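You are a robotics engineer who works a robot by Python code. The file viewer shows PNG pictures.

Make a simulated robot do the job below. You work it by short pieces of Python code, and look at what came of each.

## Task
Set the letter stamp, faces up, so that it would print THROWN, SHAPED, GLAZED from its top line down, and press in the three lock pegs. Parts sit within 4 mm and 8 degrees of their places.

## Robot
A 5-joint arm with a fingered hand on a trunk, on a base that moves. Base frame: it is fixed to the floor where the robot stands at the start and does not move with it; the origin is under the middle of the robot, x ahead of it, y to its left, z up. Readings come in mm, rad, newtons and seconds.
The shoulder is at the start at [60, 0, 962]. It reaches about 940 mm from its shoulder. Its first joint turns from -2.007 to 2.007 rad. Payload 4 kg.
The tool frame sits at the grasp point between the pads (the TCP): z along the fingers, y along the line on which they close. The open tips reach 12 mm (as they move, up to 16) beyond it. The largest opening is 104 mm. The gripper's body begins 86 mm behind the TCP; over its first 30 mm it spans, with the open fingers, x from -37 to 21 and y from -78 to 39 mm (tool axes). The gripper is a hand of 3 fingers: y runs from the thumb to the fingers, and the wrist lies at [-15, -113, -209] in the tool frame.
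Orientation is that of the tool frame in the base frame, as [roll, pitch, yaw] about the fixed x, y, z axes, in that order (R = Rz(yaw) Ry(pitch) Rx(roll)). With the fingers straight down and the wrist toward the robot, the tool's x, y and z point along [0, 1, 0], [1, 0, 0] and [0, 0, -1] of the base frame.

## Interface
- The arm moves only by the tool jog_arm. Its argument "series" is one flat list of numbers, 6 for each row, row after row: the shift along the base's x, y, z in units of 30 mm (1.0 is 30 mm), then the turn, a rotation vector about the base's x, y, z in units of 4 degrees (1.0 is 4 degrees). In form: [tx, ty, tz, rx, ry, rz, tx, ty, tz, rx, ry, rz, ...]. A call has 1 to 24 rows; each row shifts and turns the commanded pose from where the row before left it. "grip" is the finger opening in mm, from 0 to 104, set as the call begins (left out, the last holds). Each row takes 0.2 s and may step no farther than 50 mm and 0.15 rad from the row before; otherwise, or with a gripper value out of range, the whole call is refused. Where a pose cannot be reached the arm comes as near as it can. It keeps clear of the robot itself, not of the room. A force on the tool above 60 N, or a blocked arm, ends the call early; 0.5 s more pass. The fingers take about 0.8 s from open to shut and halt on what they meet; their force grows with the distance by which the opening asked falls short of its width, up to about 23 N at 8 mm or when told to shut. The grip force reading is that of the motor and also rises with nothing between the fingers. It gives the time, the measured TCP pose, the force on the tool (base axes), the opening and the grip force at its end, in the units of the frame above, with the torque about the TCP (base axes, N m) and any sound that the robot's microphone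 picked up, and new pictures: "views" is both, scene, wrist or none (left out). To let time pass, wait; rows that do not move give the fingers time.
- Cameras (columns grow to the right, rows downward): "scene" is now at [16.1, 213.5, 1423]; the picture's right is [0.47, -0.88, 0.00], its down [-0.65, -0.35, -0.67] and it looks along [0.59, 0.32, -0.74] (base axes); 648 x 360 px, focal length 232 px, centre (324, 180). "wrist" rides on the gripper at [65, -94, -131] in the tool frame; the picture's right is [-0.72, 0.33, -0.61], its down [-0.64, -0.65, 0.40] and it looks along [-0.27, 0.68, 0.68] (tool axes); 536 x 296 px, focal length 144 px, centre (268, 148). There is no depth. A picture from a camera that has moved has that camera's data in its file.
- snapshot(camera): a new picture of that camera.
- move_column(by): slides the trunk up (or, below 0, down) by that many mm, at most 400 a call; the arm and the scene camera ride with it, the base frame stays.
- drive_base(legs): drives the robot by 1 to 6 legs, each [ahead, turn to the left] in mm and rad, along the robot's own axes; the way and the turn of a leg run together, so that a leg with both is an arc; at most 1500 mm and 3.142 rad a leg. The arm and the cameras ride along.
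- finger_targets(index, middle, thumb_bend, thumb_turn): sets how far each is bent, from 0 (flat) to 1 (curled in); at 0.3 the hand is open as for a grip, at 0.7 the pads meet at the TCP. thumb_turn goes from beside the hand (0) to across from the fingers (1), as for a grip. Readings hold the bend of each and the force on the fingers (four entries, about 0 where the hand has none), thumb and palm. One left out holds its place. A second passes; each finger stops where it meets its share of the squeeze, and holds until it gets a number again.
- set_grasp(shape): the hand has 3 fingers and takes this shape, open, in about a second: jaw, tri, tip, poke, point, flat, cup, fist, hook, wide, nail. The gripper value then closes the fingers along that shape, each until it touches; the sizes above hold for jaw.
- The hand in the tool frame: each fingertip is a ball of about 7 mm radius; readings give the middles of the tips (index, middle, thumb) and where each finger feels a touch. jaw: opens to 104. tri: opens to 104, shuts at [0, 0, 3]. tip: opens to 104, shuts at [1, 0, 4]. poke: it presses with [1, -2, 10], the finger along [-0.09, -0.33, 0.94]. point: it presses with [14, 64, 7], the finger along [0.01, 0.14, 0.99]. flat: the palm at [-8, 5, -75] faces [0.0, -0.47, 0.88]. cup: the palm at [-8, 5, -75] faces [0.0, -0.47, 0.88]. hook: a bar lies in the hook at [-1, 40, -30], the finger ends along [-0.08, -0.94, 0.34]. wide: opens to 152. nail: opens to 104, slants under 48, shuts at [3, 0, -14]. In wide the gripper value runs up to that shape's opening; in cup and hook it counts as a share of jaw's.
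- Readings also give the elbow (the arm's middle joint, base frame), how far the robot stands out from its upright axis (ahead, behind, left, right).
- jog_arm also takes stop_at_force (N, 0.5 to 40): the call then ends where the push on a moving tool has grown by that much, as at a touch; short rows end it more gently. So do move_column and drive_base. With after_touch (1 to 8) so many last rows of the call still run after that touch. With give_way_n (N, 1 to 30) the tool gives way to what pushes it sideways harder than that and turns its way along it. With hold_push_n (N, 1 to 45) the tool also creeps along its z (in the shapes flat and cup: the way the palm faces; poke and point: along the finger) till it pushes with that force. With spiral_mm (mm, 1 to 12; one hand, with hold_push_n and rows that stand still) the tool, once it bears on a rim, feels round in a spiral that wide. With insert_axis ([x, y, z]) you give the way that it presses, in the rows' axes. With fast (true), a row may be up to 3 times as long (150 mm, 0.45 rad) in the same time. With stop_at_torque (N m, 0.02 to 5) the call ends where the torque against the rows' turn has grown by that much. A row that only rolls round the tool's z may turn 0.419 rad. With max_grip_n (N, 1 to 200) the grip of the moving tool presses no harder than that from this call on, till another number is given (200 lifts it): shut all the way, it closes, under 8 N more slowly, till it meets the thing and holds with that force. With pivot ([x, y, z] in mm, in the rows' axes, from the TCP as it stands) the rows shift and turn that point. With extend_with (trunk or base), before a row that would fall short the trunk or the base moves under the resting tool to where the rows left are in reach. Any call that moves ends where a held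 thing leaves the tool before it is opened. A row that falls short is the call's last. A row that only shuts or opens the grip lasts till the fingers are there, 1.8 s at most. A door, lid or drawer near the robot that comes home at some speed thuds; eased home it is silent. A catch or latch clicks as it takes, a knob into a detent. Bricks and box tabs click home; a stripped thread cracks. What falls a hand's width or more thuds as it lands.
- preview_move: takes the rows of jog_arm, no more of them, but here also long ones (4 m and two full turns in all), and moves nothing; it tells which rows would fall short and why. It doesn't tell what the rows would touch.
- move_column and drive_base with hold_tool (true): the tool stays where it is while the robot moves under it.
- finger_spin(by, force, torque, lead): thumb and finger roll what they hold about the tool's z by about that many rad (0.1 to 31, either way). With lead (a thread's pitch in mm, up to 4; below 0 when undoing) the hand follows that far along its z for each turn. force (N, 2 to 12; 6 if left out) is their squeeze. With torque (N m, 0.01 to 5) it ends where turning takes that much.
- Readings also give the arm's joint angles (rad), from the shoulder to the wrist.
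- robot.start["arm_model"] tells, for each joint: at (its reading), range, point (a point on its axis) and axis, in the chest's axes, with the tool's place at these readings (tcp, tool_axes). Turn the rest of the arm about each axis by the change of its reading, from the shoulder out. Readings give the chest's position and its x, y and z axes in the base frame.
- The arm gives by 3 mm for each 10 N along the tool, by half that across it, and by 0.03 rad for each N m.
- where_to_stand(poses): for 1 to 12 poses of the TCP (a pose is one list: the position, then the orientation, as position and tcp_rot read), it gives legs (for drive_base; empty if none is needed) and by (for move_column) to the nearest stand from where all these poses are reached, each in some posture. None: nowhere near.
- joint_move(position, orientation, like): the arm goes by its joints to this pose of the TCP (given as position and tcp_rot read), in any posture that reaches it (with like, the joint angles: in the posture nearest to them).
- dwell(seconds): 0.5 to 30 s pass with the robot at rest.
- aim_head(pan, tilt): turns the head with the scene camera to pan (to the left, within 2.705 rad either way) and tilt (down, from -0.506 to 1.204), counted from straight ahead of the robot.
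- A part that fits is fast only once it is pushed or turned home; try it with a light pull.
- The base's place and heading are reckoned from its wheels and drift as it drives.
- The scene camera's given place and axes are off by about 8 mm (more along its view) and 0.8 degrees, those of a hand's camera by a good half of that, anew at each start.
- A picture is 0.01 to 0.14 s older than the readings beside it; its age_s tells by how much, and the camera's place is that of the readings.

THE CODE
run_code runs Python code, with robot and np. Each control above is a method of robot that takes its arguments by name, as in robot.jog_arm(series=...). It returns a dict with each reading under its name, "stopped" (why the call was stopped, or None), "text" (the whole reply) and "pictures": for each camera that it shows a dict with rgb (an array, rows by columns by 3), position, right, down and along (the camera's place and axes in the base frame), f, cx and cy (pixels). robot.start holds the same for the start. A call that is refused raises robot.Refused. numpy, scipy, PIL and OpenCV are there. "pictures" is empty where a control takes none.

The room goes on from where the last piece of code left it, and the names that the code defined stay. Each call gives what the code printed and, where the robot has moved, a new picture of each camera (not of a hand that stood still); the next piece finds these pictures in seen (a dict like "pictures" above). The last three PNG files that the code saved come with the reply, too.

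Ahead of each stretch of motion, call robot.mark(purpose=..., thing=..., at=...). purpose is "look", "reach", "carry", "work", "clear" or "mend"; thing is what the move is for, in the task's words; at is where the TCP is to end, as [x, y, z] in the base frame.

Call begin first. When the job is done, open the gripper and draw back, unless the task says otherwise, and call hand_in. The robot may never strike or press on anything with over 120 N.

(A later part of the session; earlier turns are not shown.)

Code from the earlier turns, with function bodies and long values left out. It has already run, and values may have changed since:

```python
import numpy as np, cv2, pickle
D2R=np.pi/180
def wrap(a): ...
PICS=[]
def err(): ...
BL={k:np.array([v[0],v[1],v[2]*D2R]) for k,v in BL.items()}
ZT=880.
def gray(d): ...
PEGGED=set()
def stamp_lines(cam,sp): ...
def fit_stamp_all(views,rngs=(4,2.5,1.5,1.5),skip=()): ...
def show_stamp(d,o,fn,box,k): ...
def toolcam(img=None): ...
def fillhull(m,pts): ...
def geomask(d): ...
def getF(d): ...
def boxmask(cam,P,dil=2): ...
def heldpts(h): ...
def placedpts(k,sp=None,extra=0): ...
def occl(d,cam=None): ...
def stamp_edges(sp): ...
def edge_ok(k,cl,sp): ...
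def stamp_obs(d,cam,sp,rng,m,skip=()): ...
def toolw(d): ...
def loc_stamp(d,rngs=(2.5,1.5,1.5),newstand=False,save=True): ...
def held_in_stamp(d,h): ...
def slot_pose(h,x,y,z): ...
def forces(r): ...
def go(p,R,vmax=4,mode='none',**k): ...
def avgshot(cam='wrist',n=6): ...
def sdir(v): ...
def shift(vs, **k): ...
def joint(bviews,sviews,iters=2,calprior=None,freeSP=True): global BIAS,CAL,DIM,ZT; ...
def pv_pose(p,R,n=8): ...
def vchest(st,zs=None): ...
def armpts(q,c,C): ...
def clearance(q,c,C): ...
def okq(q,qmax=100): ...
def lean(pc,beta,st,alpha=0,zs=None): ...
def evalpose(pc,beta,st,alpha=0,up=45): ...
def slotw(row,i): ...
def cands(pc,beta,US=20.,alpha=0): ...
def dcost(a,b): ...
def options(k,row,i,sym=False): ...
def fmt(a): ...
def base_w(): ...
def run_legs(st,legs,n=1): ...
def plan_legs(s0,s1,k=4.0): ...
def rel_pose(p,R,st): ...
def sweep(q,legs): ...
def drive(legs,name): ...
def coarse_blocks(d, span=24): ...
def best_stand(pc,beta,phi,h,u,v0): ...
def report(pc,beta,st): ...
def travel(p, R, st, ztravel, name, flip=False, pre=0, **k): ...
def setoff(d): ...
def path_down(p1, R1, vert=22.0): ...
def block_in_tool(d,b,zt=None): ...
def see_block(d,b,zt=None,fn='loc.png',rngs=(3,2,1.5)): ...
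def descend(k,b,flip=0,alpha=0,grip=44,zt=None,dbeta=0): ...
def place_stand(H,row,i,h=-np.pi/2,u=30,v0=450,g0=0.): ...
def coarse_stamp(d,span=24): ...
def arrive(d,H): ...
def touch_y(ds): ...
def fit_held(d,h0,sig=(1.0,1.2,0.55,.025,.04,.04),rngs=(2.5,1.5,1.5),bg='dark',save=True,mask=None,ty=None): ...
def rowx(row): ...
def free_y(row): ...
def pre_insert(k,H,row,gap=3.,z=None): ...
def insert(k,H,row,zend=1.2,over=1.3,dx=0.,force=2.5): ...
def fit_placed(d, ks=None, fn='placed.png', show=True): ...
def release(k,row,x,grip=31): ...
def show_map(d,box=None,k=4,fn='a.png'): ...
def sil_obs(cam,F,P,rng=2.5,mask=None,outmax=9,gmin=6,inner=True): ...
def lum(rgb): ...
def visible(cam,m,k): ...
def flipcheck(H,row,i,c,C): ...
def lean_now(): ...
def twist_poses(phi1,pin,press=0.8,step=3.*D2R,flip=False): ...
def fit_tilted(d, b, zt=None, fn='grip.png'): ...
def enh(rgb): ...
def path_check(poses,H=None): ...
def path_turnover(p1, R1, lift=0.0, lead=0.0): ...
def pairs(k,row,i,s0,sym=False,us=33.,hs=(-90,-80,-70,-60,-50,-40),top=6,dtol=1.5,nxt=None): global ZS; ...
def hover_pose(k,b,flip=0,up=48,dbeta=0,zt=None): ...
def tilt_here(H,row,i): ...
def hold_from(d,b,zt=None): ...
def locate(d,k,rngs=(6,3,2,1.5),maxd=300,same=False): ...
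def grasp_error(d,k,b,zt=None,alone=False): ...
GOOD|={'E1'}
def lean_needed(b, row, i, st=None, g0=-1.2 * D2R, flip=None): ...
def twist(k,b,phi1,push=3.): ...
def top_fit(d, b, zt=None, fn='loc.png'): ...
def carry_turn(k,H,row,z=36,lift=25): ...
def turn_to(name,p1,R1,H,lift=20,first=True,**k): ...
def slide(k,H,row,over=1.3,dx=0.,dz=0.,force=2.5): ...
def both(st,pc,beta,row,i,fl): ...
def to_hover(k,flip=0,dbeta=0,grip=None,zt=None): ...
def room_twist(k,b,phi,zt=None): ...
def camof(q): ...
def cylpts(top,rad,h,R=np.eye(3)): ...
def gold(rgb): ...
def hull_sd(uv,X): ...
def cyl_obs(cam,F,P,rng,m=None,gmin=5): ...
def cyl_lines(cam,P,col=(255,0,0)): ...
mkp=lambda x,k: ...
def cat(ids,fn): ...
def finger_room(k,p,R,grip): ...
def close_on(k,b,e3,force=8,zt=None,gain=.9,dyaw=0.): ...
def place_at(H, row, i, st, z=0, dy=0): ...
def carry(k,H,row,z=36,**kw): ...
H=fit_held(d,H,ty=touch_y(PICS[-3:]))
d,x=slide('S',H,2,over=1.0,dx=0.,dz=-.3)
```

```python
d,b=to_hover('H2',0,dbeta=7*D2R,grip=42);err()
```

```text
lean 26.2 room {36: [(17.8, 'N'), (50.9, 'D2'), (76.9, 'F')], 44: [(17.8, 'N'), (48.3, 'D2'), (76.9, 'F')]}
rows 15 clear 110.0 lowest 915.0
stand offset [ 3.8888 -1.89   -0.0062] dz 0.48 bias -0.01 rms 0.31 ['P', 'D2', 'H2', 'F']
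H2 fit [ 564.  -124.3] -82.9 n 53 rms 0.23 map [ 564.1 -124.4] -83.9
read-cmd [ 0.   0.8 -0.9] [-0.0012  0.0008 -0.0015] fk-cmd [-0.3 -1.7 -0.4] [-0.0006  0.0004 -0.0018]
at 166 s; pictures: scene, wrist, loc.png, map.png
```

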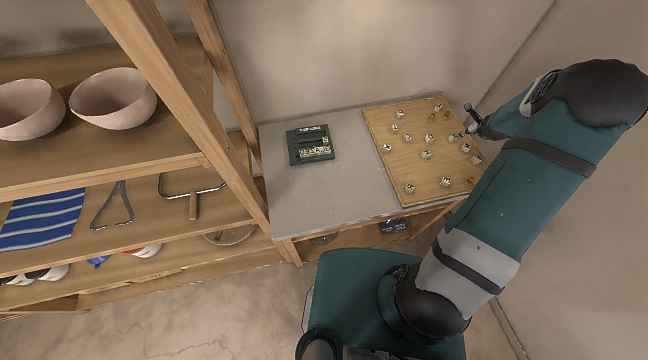

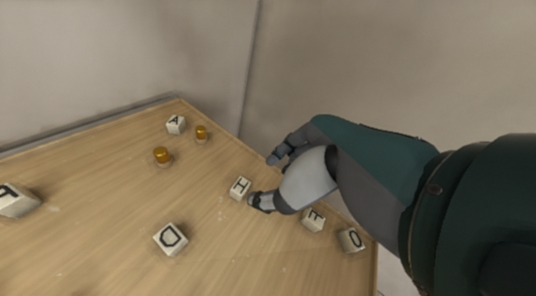

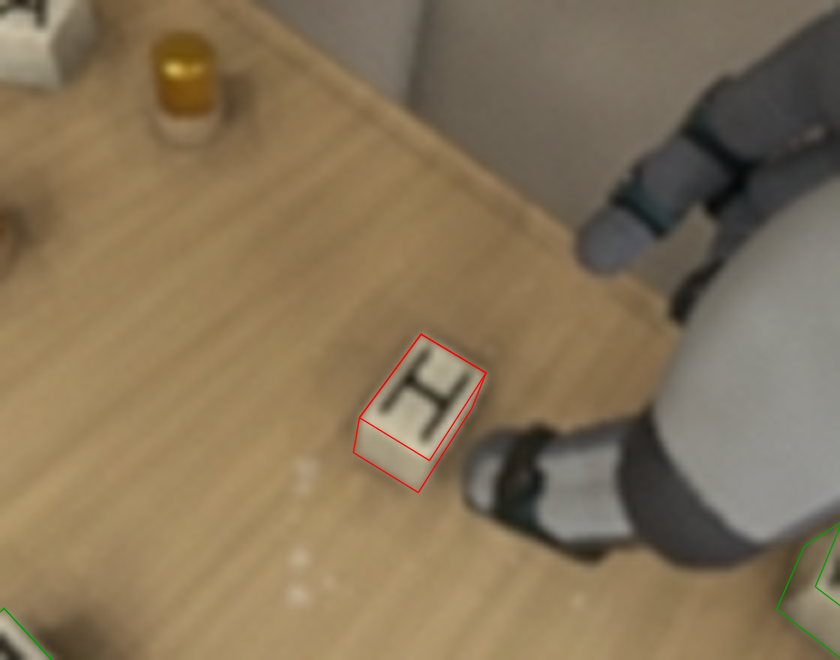

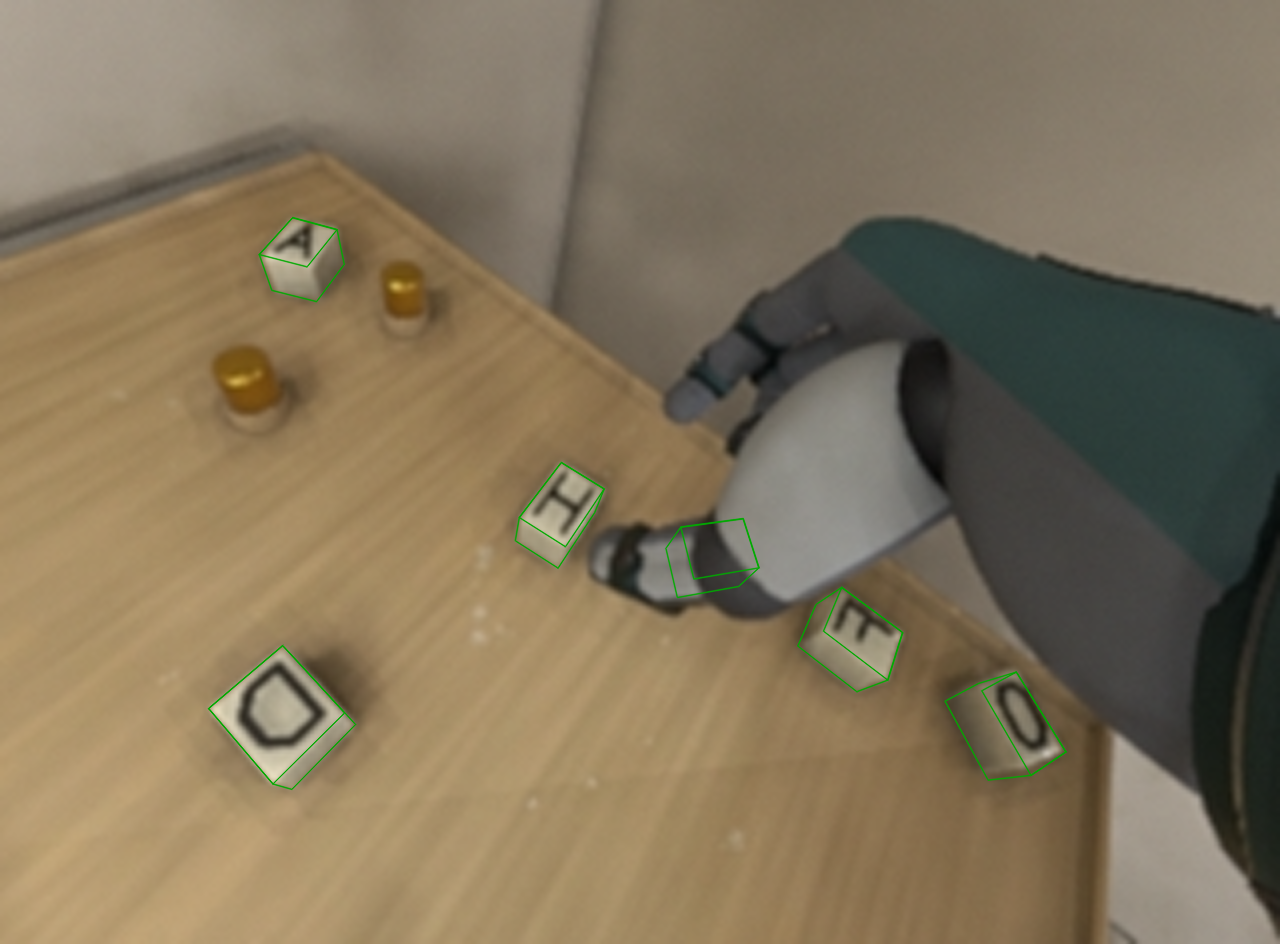

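```python
DEPTH=5.0;BL['H2']=b.copy();GOOD.add('O') if isinstance(GOOD,set) else GOOD.append('O')
d=descend('H2',b,grip=42,dbeta=6*D2R)
b,e3=grasp_error(d,'H2',b)
```

```text
read-cmd [-0.8  0.8 -0.8] [-0.004   0.0001 -0.0007] fk-cmd [-1.4 -1.8 -1.3] [-0.0034  0.0004 -0.    ]
stand offset [ 3.5934 -1.7275 -0.0057] dz 0.3 bias 0.03 rms 0.22 ['D2', 'H2']
H2 fit [ 564.  -124.2] -83.8 n 67 rms 0.27 map [ 564.  -124.3] -82.9
pinch error (along, across, up) [0.06 0.79 0.9 ] yaw -6.9 n 67 rms 0.27
at 167 s; pictures: scene, wrist, loc.png
```

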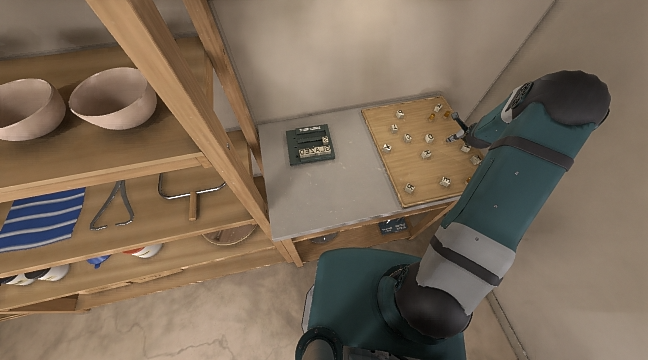

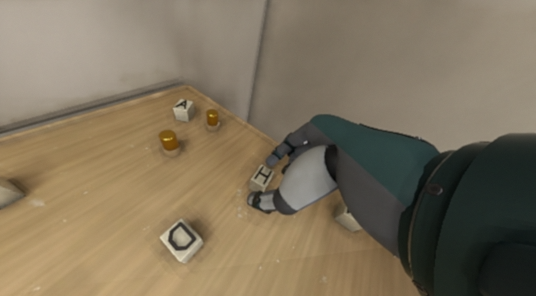

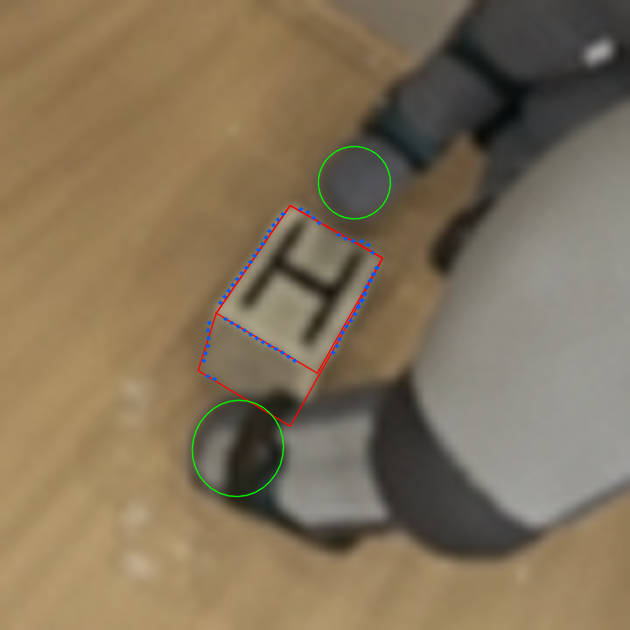

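```python
def pinch_twist(k,b,e3,row,i,st=None,comp=1.0,force=4.,dyaw=0.,maxob=11,sym=False):
    d=close_on(k,b,e3,force=force,dyaw=dyaw);b=top_fit(d,b)
    ph,ob=lean_needed(b,row,i,st=st);ph0=lean_now()[0];print('need',round(ph/D2R,1),'oblique',round(ob/D2R,1));room_twist(k,b,ph)
    t=d['r']['touch'];assert t[0] and t[2] and abs(wrap(2*ob)/2)<maxob*D2R
    d,b2=twist(k,b,ph+np.sign(ph-ph0)*comp*D2R)
    b3=top_fit(d,b2);H0=hold_from(d,b3);return d,b3,H0
d,b3,H0=pinch_twist('H2',b,e3,2,1);tilt_here(H0,2,1)
```

```text
t 168.6 width 19.3 forces [4.3, 0.1, 0.0, 0.0, 4.4, 0.0] touch [[-0.5, 11.8, 4.9], None, [-1.0, -14.3, 3.0]] F [0.0, 0.8, 0.1]
block [ 563.7 -124.7] -83.5 expected [ 564.  -124.2] -83.8 n 36 rms 0.18
need 1.9 oblique 6.6
room at lean 2 [(33.5, 'N'), (61.1, 'D2'), (81.6, 'F')]
lean 26.1 -> 0.9 turn 30.7 rows 11
['time_s: 171.2', 'position: [570.4, 93.2, 878.2]', 'wrist_force: [-0.6, -0.6, 3.2]', 'moment: [0.04, -0.01, -0.02]', 'width: 18.2', 'finger_force: 3.9', 'finger forces: [5.4, 0.1, 0.1, 0.1, 5.4, 0.0]', 'fingertips: [[-0.3, 16.5, 4.8], [-9.0, -4.3, -54.0], [0.2, -19.7, 3.6]]', 'touch: [[0.7, 11.8, 4.1], -, [-0.5, -14.2, 2.9]]'] sank 1.9
block [ 564.7 -124.1] -54.7 expected [ 563.7 -124.7] -52.9 n 21 rms 0.54
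top in tool [ 0.56 -1.2  -3.59] y before grip -1.79 axis [-0.148  0.989 -0.002]
tilt at place -1.5 q (array([-0.47,  0.7 ,  1.91, -0.1 , -0.02]), 105)
at 171 s; pictures: scene, wrist, loc.png, grip.png
```

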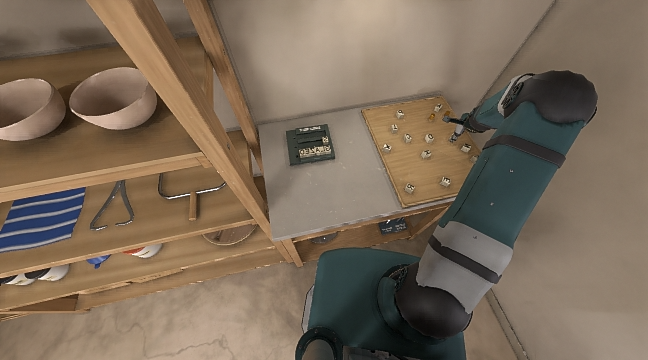

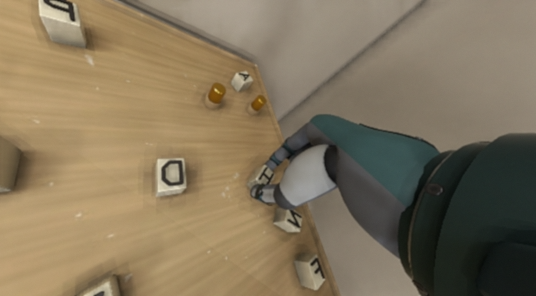

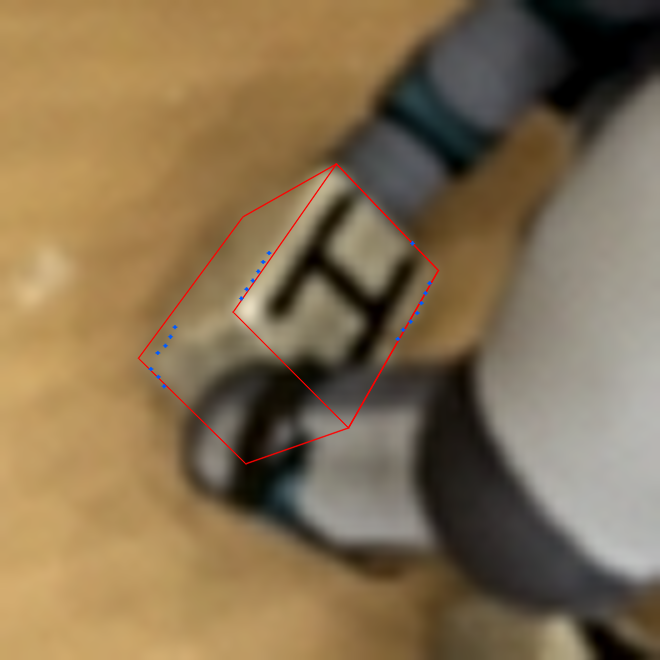

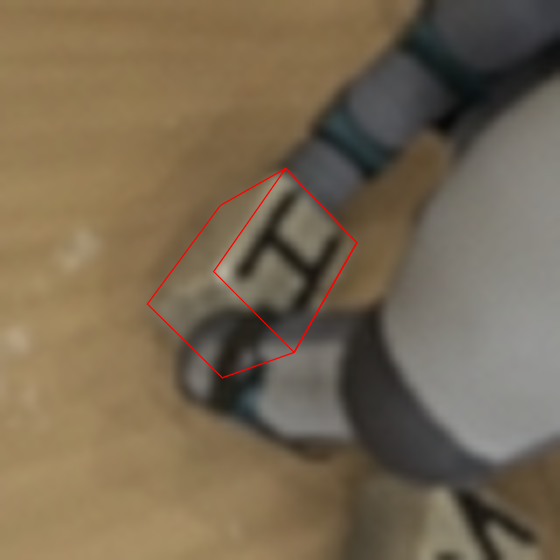

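```python
d=carry('H2',H0,2,grip=0,max_grip_n=8)
H=fit_held(d,H0,ty=touch_y(PICS[-2:]),sig=(1.0,1.2,.55,.025,.07,.04));tilt_here(H,2,1)
```

```text
coarse [9.1 1.5 1.5]
offset [ 2.3502 -3.0072 -0.0023] was [ 2.0934 -3.2275 -0.0057] dz -0.13 rms 0.39 edges 9 holes 3
touch [[0.8, 13.6, 4.3], None, [1.6, -12.1, 3.6]] width 18.5
held at [-2.4 33.7 34.6] [-1.1 -0.3  0.1]
held shift [0.6  0.43 0.82] turn deg [ 1.5 -5.5 -2.5] bias 0.25 n 36 rms 0.14 bottom [-0.8  -1.16 18.34] touch y [-0.22  0.38]
tilt at place -5.1 q (array([-0.47,  0.7 ,  1.92, -0.13,  0.04]), 106)
at 175 s; pictures: scene, wrist, stamp.png, held.png
```

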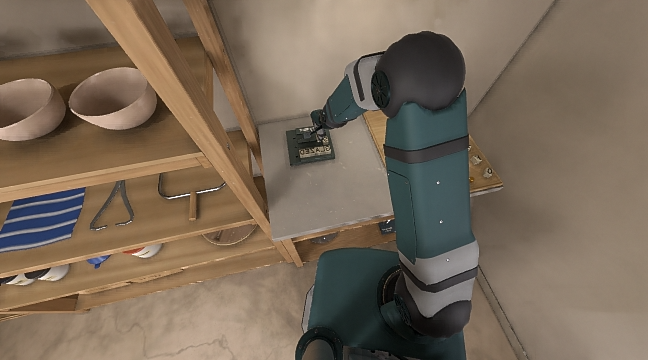

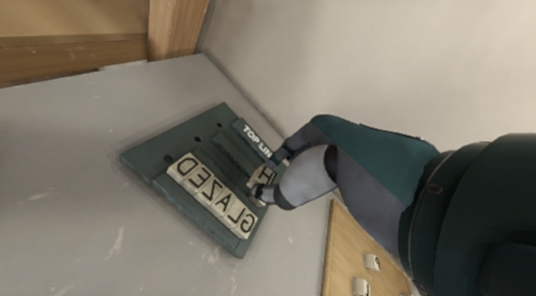

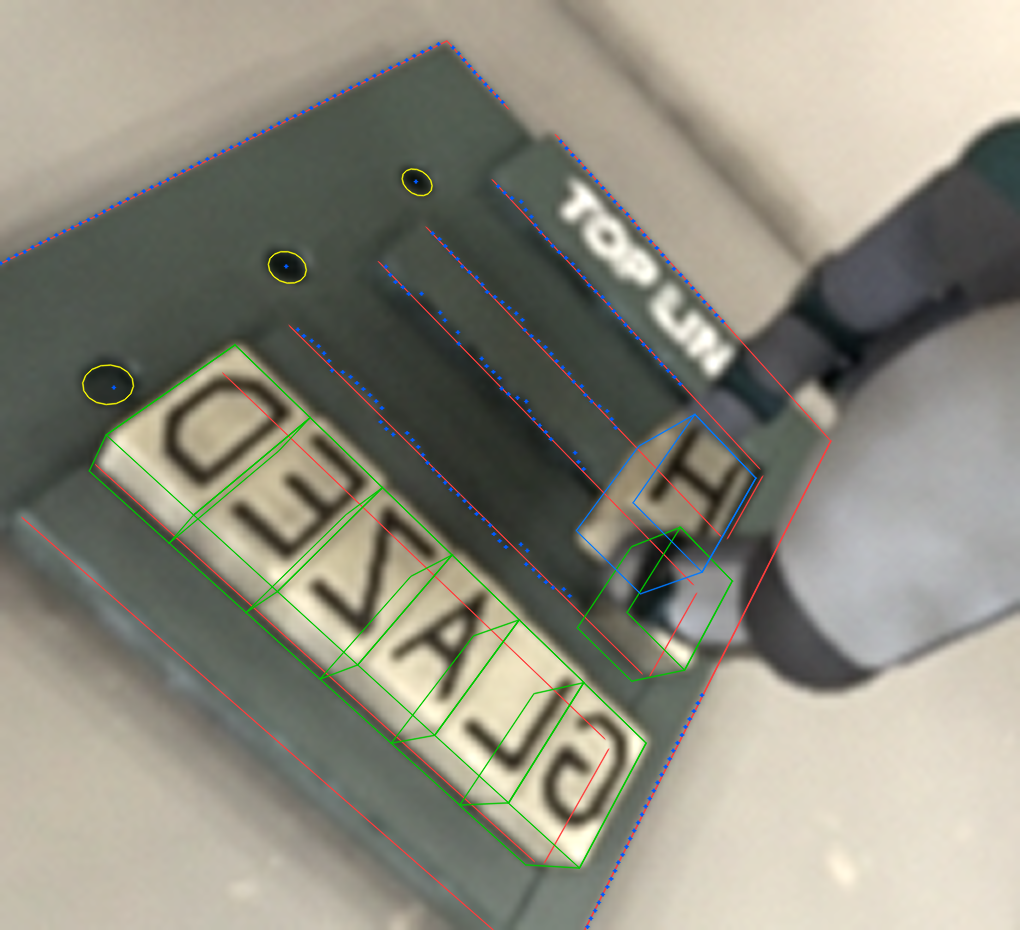

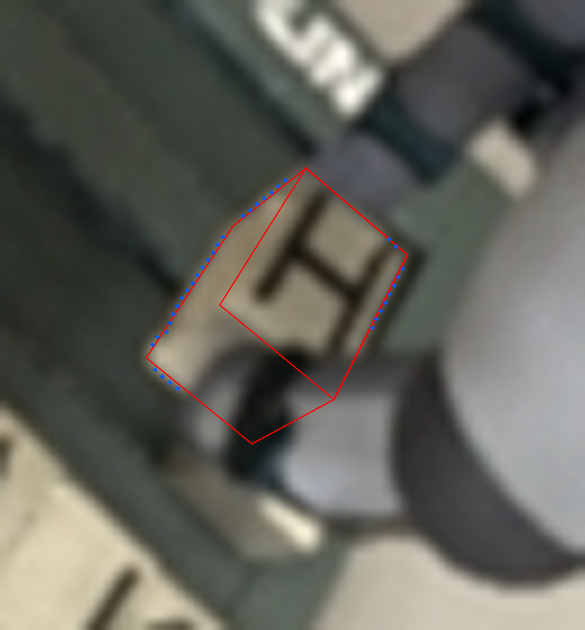

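```python
d=pre_insert('H2',H,2,gap=3.)
H=fit_held(d,H,ty=touch_y(PICS[-2:]));d['held']=H;print('held at',*[x.round(1) for x in held_in_stamp(d,H)])
```

```text
read-cmd [-0.3  1.3 -0.9] [-0.0034 -0.004   0.0029] fk-cmd [-0.4 -2.3 -1. ] [-0.0035 -0.0026  0.0024]
offset [ 2.0187 -2.6403 -0.0033] was [ 2.3502 -3.0072 -0.0023] dz 0.37 rms 0.39 edges 9 holes 3
held at [-0.2 31.6 10.4] [-5.1 -0.2  0.1] aim 0.0 31.5 F [ 1.42 -0.48 -0.2 ] [[0.1, 12.4, 4.4], None, [-0.1, -14.1, 2.9]]
held shift [-0.87  0.37  0.34] turn deg [0.8 0.3 0.1] bias 0.26 n 30 rms 0.13 bottom [-1.59 -1.02 18.69] touch y [-0.05  0.38]
held at [ 0.  30.9 10. ] [-4.9  0.6  0. ]
at 176 s; pictures: scene, wrist, stamp.png, held.png
```

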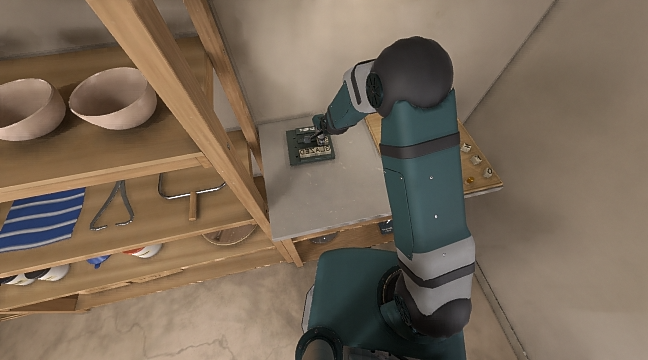

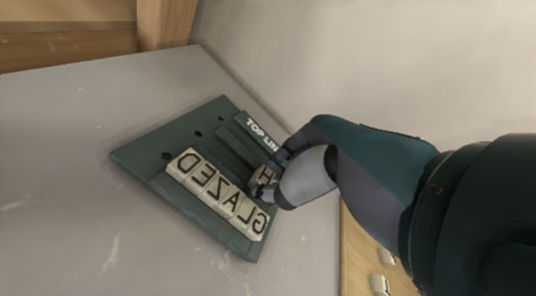

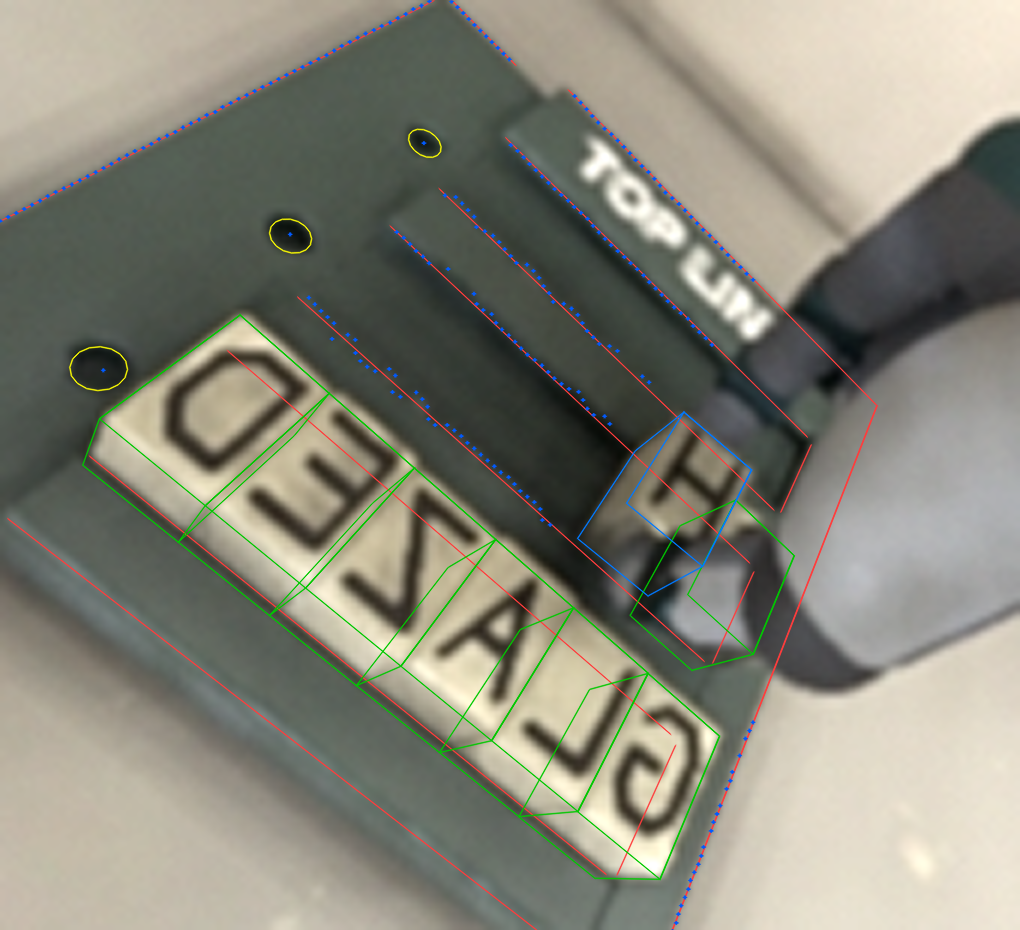

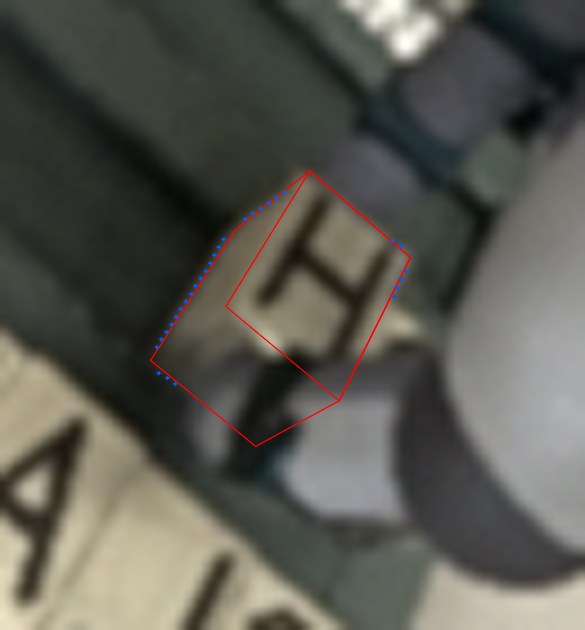

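```python
PEGGED.add(-1);loc_stamp(d,save=False)
d,x=insert('H2',H,2,zend=2.0,dx=1.1,over=2.2)
```

```text
offset [ 2.1554 -2.7685 -0.0035] was [ 2.0187 -2.6403 -0.0033] dz 0.26 rms 0.34 edges 9 holes 2
offset [ 2.5124 -3.1723 -0.0037] was [ 2.1554 -2.7685 -0.0035] dz 0.04 rms 0.28 edges 9 holes 2
rows 7 held at [ 1.5 26.3  2.7] [-5.   0.2 -0.2] aim 1.1 28.5 F [1.36 1.23 0.  ] [9.5, 0.0, 0.0, 0.0, 8.8, 0.1] [[0.8, 13.0, 3.5], None, [0.1, -14.0, 3.3]]
at 178 s; pictures: scene, wrist, stamp.png
```

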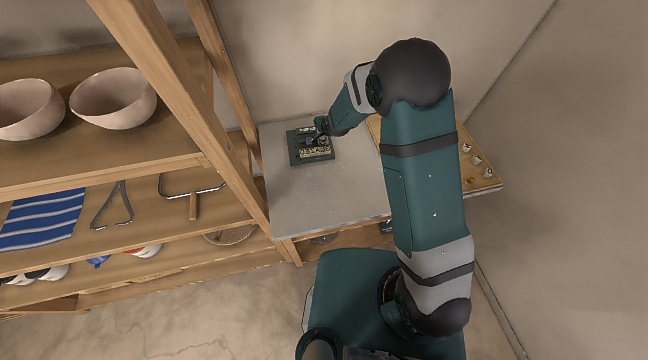

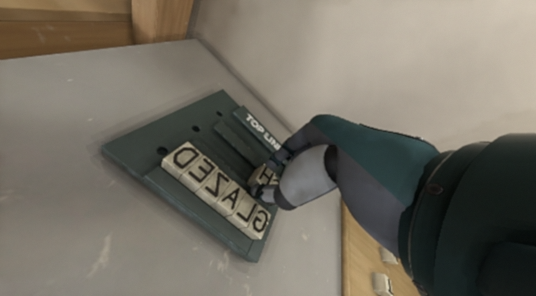

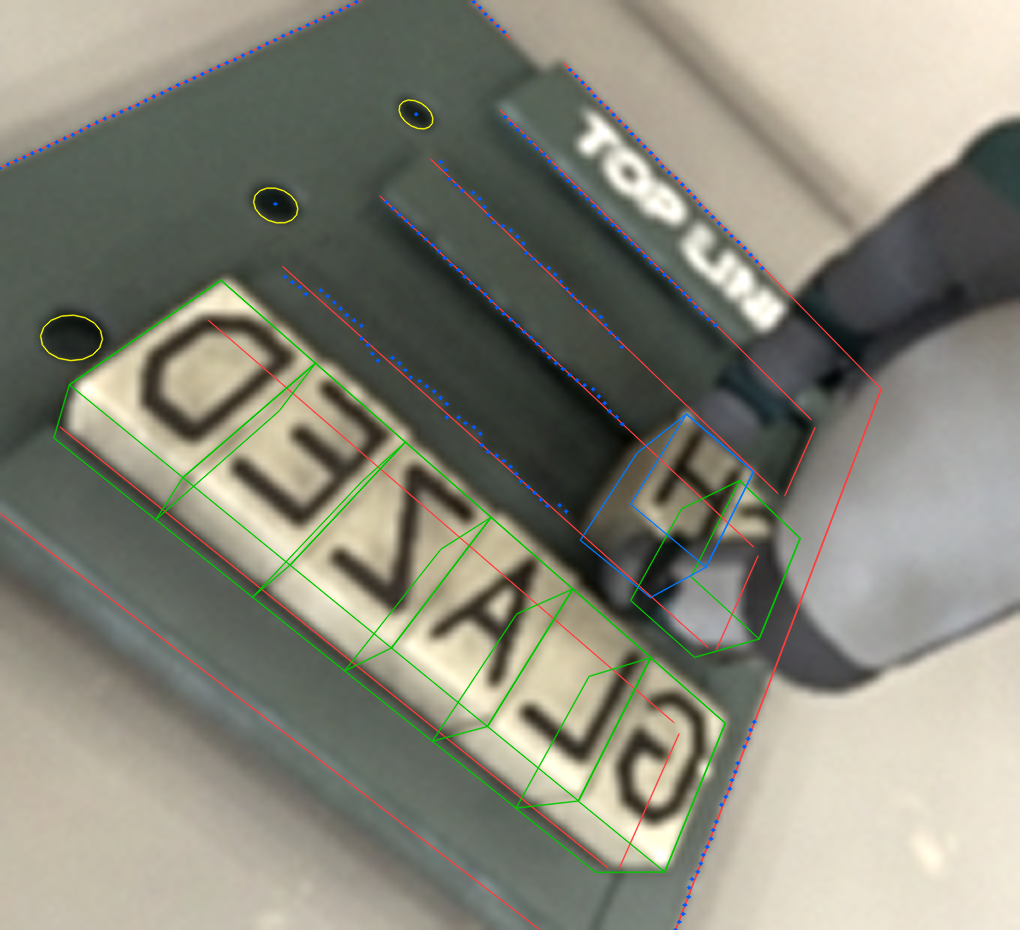

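```python
d=release('H2',2,x,grip=29.5)
for db in(0,6): hover_pose('A1',BL['A1'],1,dbeta=db*D2R)
for db in(0,6):
    p,R,ph=report(np.r_[BL['A1'][:2],ZT-5],BL['A1'][2]+np.pi+db*D2R,base_w())
print(d['r']['chest position'])
```

```text
{'stopped': None, 'time_s': 179.9, 'width': 31.7, 'wrist_force': [-0.5, 0.6, 0.1]}
offset [ 2.4269 -2.899  -0.0049] was [ 2.5124 -3.1723 -0.0037] dz -0.47 rms 0.31 edges 10 holes 2
H2 at [ 0.6 28. ] 0.3 n 45 was [ 0.  28.5]
lean 20.0 room {36: [(22.8, 'p1'), (24.5, 'p2'), (124.3, 'D2')], 44: [(20.3, 'p1'), (24.5, 'p2'), (122.0, 'D2')]}
lean 14.8 room {36: [(23.5, 'p1'), (25.7, 'p2'), (124.5, 'D2')], 44: [(20.9, 'p1'), (26.8, 'p2'), (122.0, 'D2')]}
stand [ 34.  346.  -22.3] lean 20.0 q [0.29 1.21 0.92 0.29 0.54] clear 69
stand [ 34.  346.  -22.3] lean 14.8 q [0.28 1.24 0.84 0.37 0.41] clear 62
[-98.7, 333.2, 1145.1]
at 180 s; pictures: scene, wrist, placed.png
```

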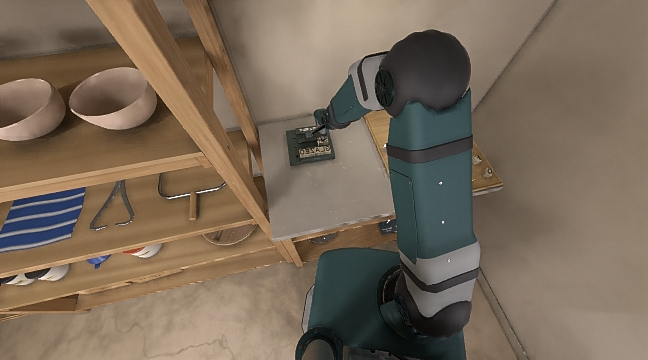

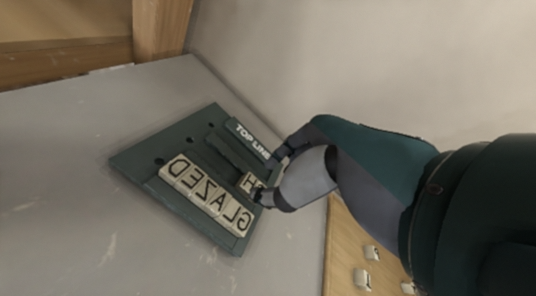

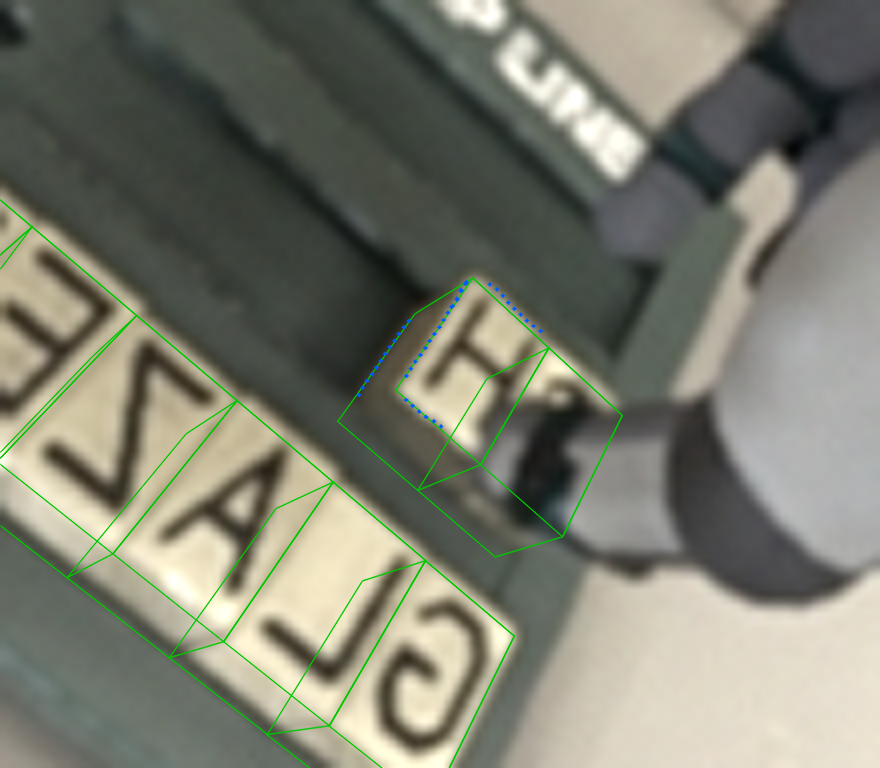

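```python
d,b=to_hover('A1',1,grip=42);err()
```

```text
lean 20.0 room {36: [(22.8, 'p1'), (24.5, 'p2'), (124.3, 'D2')], 44: [(20.3, 'p1'), (24.5, 'p2'), (122.0, 'D2')]}
rows 15 clear 84.0 lowest 916.0
stand offset [ 3.4141 -1.7788 -0.0035] dz -0.06 bias 0.04 rms 0.37 ['A1']
A1 fit [ 726.8 -143.9] 121.0 n 44 rms 0.18 map [ 726.8 -143.9] 116.9
read-cmd [-0.1  0.6 -0. ] [-0.0005 -0.0002  0.0018] fk-cmd [ 0.3 -1.8 -0.9] [-0.0004  0.0008 -0.0013]
at 183 s; pictures: scene, wrist, loc.png, map.png
```

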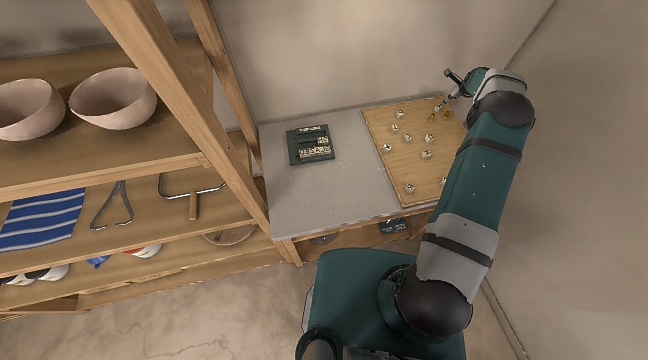

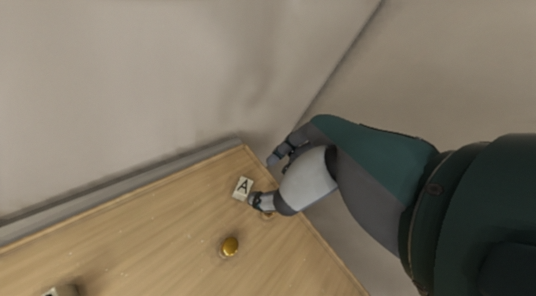

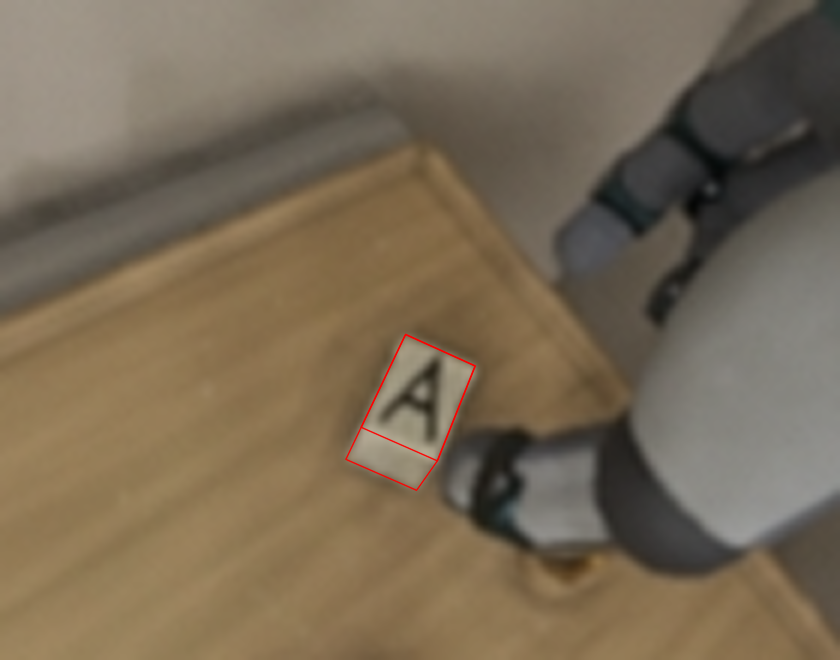

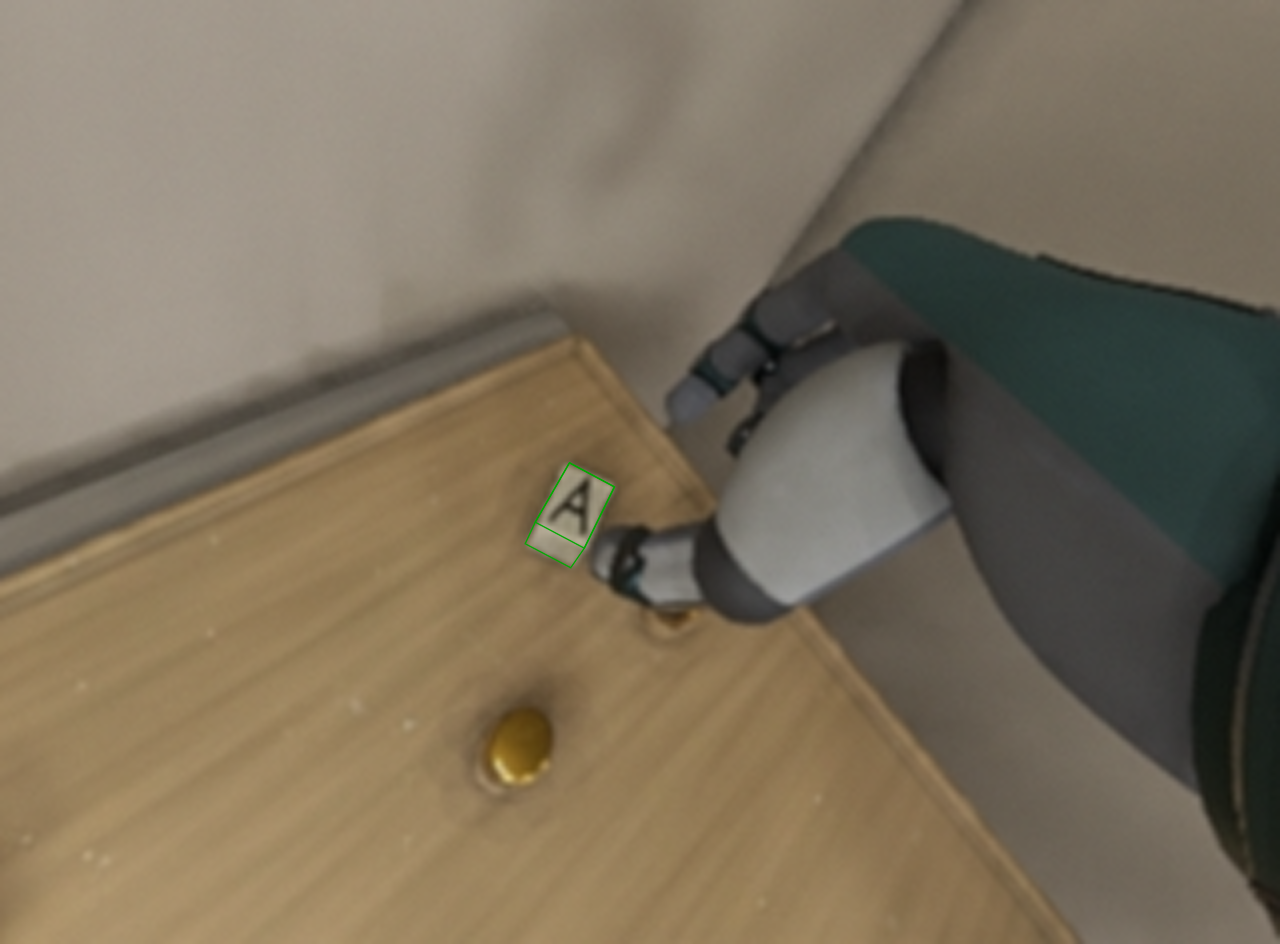

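```python
b[2]=wrap(b[2]+np.pi);BL['A1']=b.copy()
d=descend('A1',b,grip=42)
b,e3=grasp_error(d,'A1',b)
print(lean_needed(b,2,2)[0]/D2R,lean_now()[0]/D2R)
```

```text
read-cmd [ 1.1  0.3 -3. ] [ 0.003  -0.0004 -0.0049] fk-cmd [ 1.8 -0.9 -1.6] [ 0.0027 -0.0019 -0.0045]
stand offset [ 3.2586 -1.5443 -0.0034] dz -0.04 bias 0.0 rms 0.3 ['A1']
A1 fit [ 726.9 -143.9] -60.1 n 41 rms 0.25 map [ 726.8 -143.9] -59.0
pinch error (along, across, up) [-1.17 -0.7   1.99] yaw -0.8 n 41 rms 0.25
7.3786326656457115 16.495420334245267
at 185 s; pictures: scene, wrist, loc.png
```

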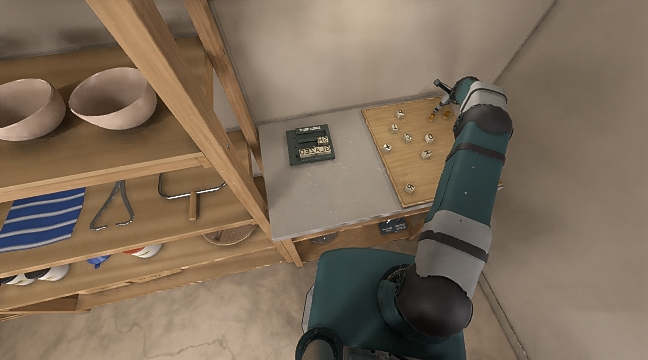

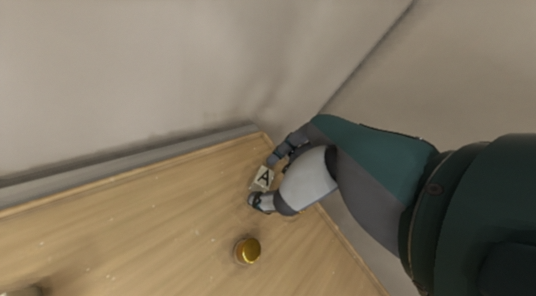

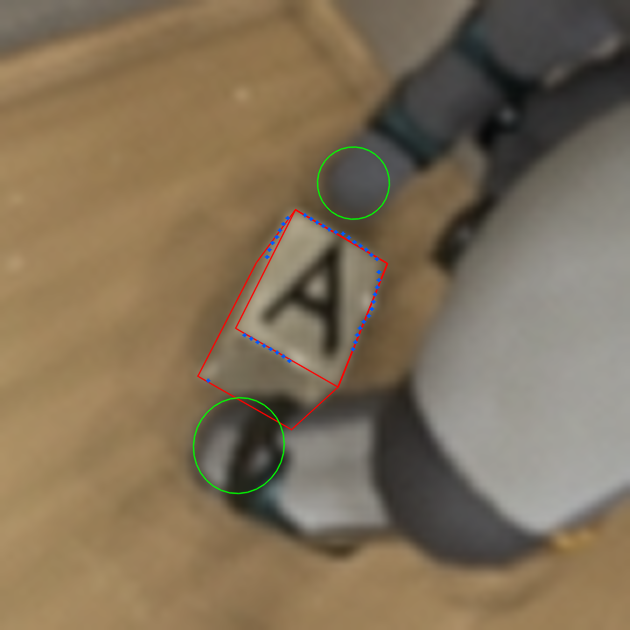

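```python
d,b3,H0=pinch_twist('A1',b,e3,2,2,comp=1.5,force=3.8);tilt_here(H0,2,2)
```

```text
t 186.4 width 20.0 forces [3.8, 0.0, 0.0, 0.0, 3.8, 0.0] touch [[0.0, 13.5, 4.2], None, [0.4, -12.4, 3.1]] F [-0.3, -0.2, 0.1]
block [ 727.4 -144.4] -58.5 expected [ 726.9 -143.9] -60.1 n 18 rms 0.24
need 8.5 oblique -0.7
room at lean 8 [(23.1, 'p2'), (29.5, 'p1'), (129.9, 'D2')]
lean 16.5 -> 7.0 turn 12.1 rows 5
['time_s: 187.9', 'position: [726.3, 133.8, 879.9]', 'wrist_force: [-0.9, 1.0, 4.3]', 'moment: [0.04, 0.0, -0.01]', 'width: 20.1', 'finger_force: 3.4', 'finger forces: [4.1, 0.1, 0.1, 0.0, 4.4, 0.0]', 'fingertips: [[-0.1, 18.4, 3.3], [-8.1, -2.5, -54.1], [-0.1, -18.6, 1.9]]', 'touch: [[-0.2, 12.9, 3.5], -, [0.1, -12.9, 3.2]]'] sank 1.3
block [ 727.1 -144. ] -47.3 expected [ 727.4 -144.4] -46.5 n 31 rms 0.4
top in tool [ 1.32  0.   -1.6 ] y before grip -0.58 axis [-0.005  1.    -0.001]
tilt at place -0.4 q (array([-0.49,  0.7 ,  1.92, -0.13,  0.19]), 106)
at 188 s; pictures: scene, wrist, loc.png, grip.png
```

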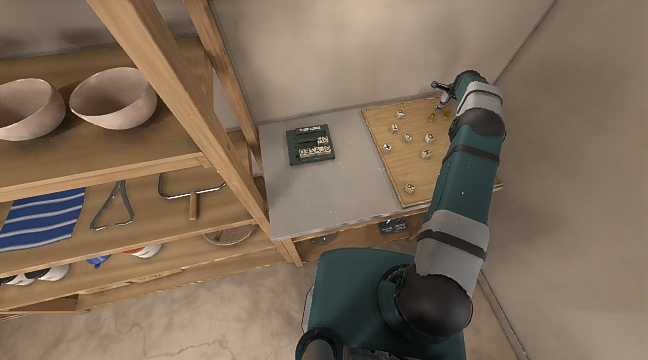

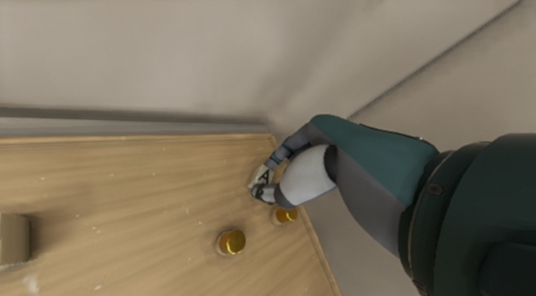

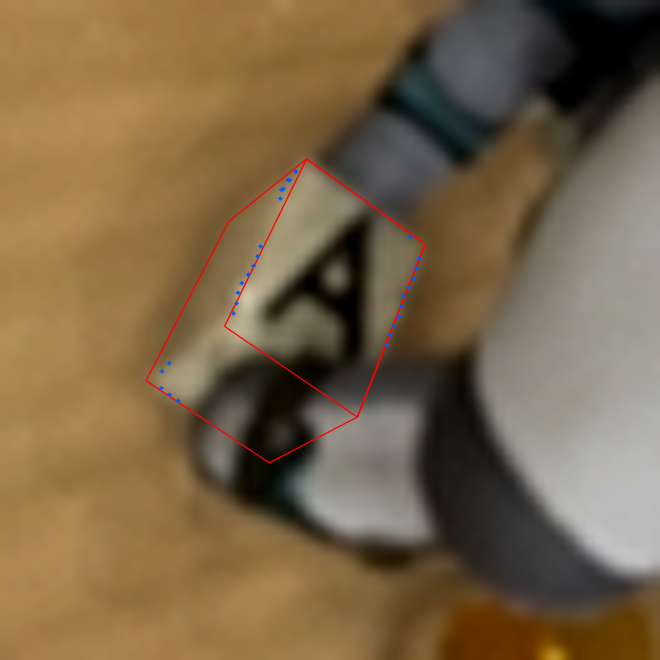

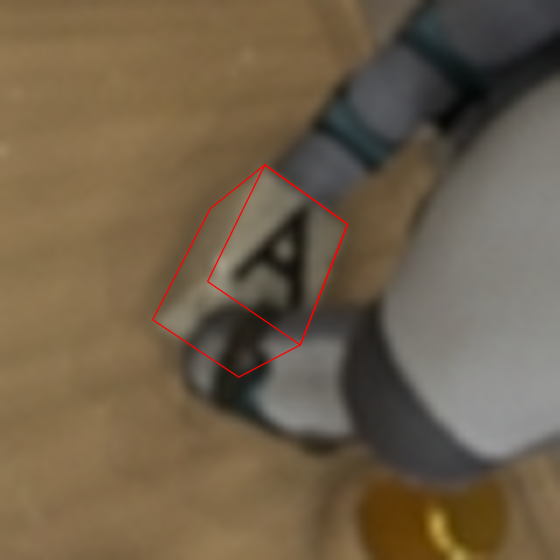

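```python
d=carry('A1',H0,2,grip=0,max_grip_n=8)
H=fit_held(d,H0,ty=touch_y(PICS[-2:]),sig=(1.0,1.2,.55,.025,.07,.04));g=tilt_here(H,2,2)
t=d['r']['touch'];assert t[0] and t[2] and abs(g)<7*D2R
d=pre_insert('A1',H,2,gap=3.2)
H=fit_held(d,H,ty=touch_y(PICS[-2:]));d['held']=H;print('held at',*[x.round(1) for x in held_in_stamp(d,H)])
```

```text
coarse [9.5 0.  1.5]
offset [ 2.6894 -3.4138 -0.0012] was [ 3.2586 -3.0443 -0.0034] dz -0.74 rms 0.34 edges 9 holes 2
touch [[0.7, 14.1, 4.5], None, [0.1, -11.4, 3.1]] width 21.6
held at [-0.4 52.1 35.3] [-0.   0.1  0.1]
held shift [-0.52  0.36  0.33] turn deg [ 0.7 -4.5 -0.5] bias 0.26 n 34 rms 0.22 bottom [-3.05  0.2  19.59] touch y [0.67 0.38]
tilt at place -4.1 q (array([-0.49,  0.7 ,  1.93, -0.15,  0.21]), 107)
read-cmd [-0.3 -0.3 -0.5] [-0.0044  0.0004  0.0011] fk-cmd [-0.4 -0.9 -1.7] [-0.0059  0.0039  0.0038]
offset [ 3.1554 -3.1963 -0.0024] was [ 2.6894 -3.4138 -0.0012] dz 0.25 rms 0.35 edges 9 holes 2
held at [ 0.1 50.5 10.2] [-4.1  0.1  0.1] aim 0.0 50.6 F [ 0.47 -0.16 -0.3 ] [[-0.3, 14.0, 3.9], None, [0.3, -12.3, 3.7]]
held shift [-0.11  0.39  0.48] turn deg [0.7 0.5 0.3] bias 0.24 n 30 rms 0.15 bottom [-3.02  0.37 20.09] touch y [1.1  0.38]
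held at [ 0.3 50.6  9.7] [-3.6  0.9 -0.1]
at 193 s; pictures: scene, wrist, stamp.png, held.png
```

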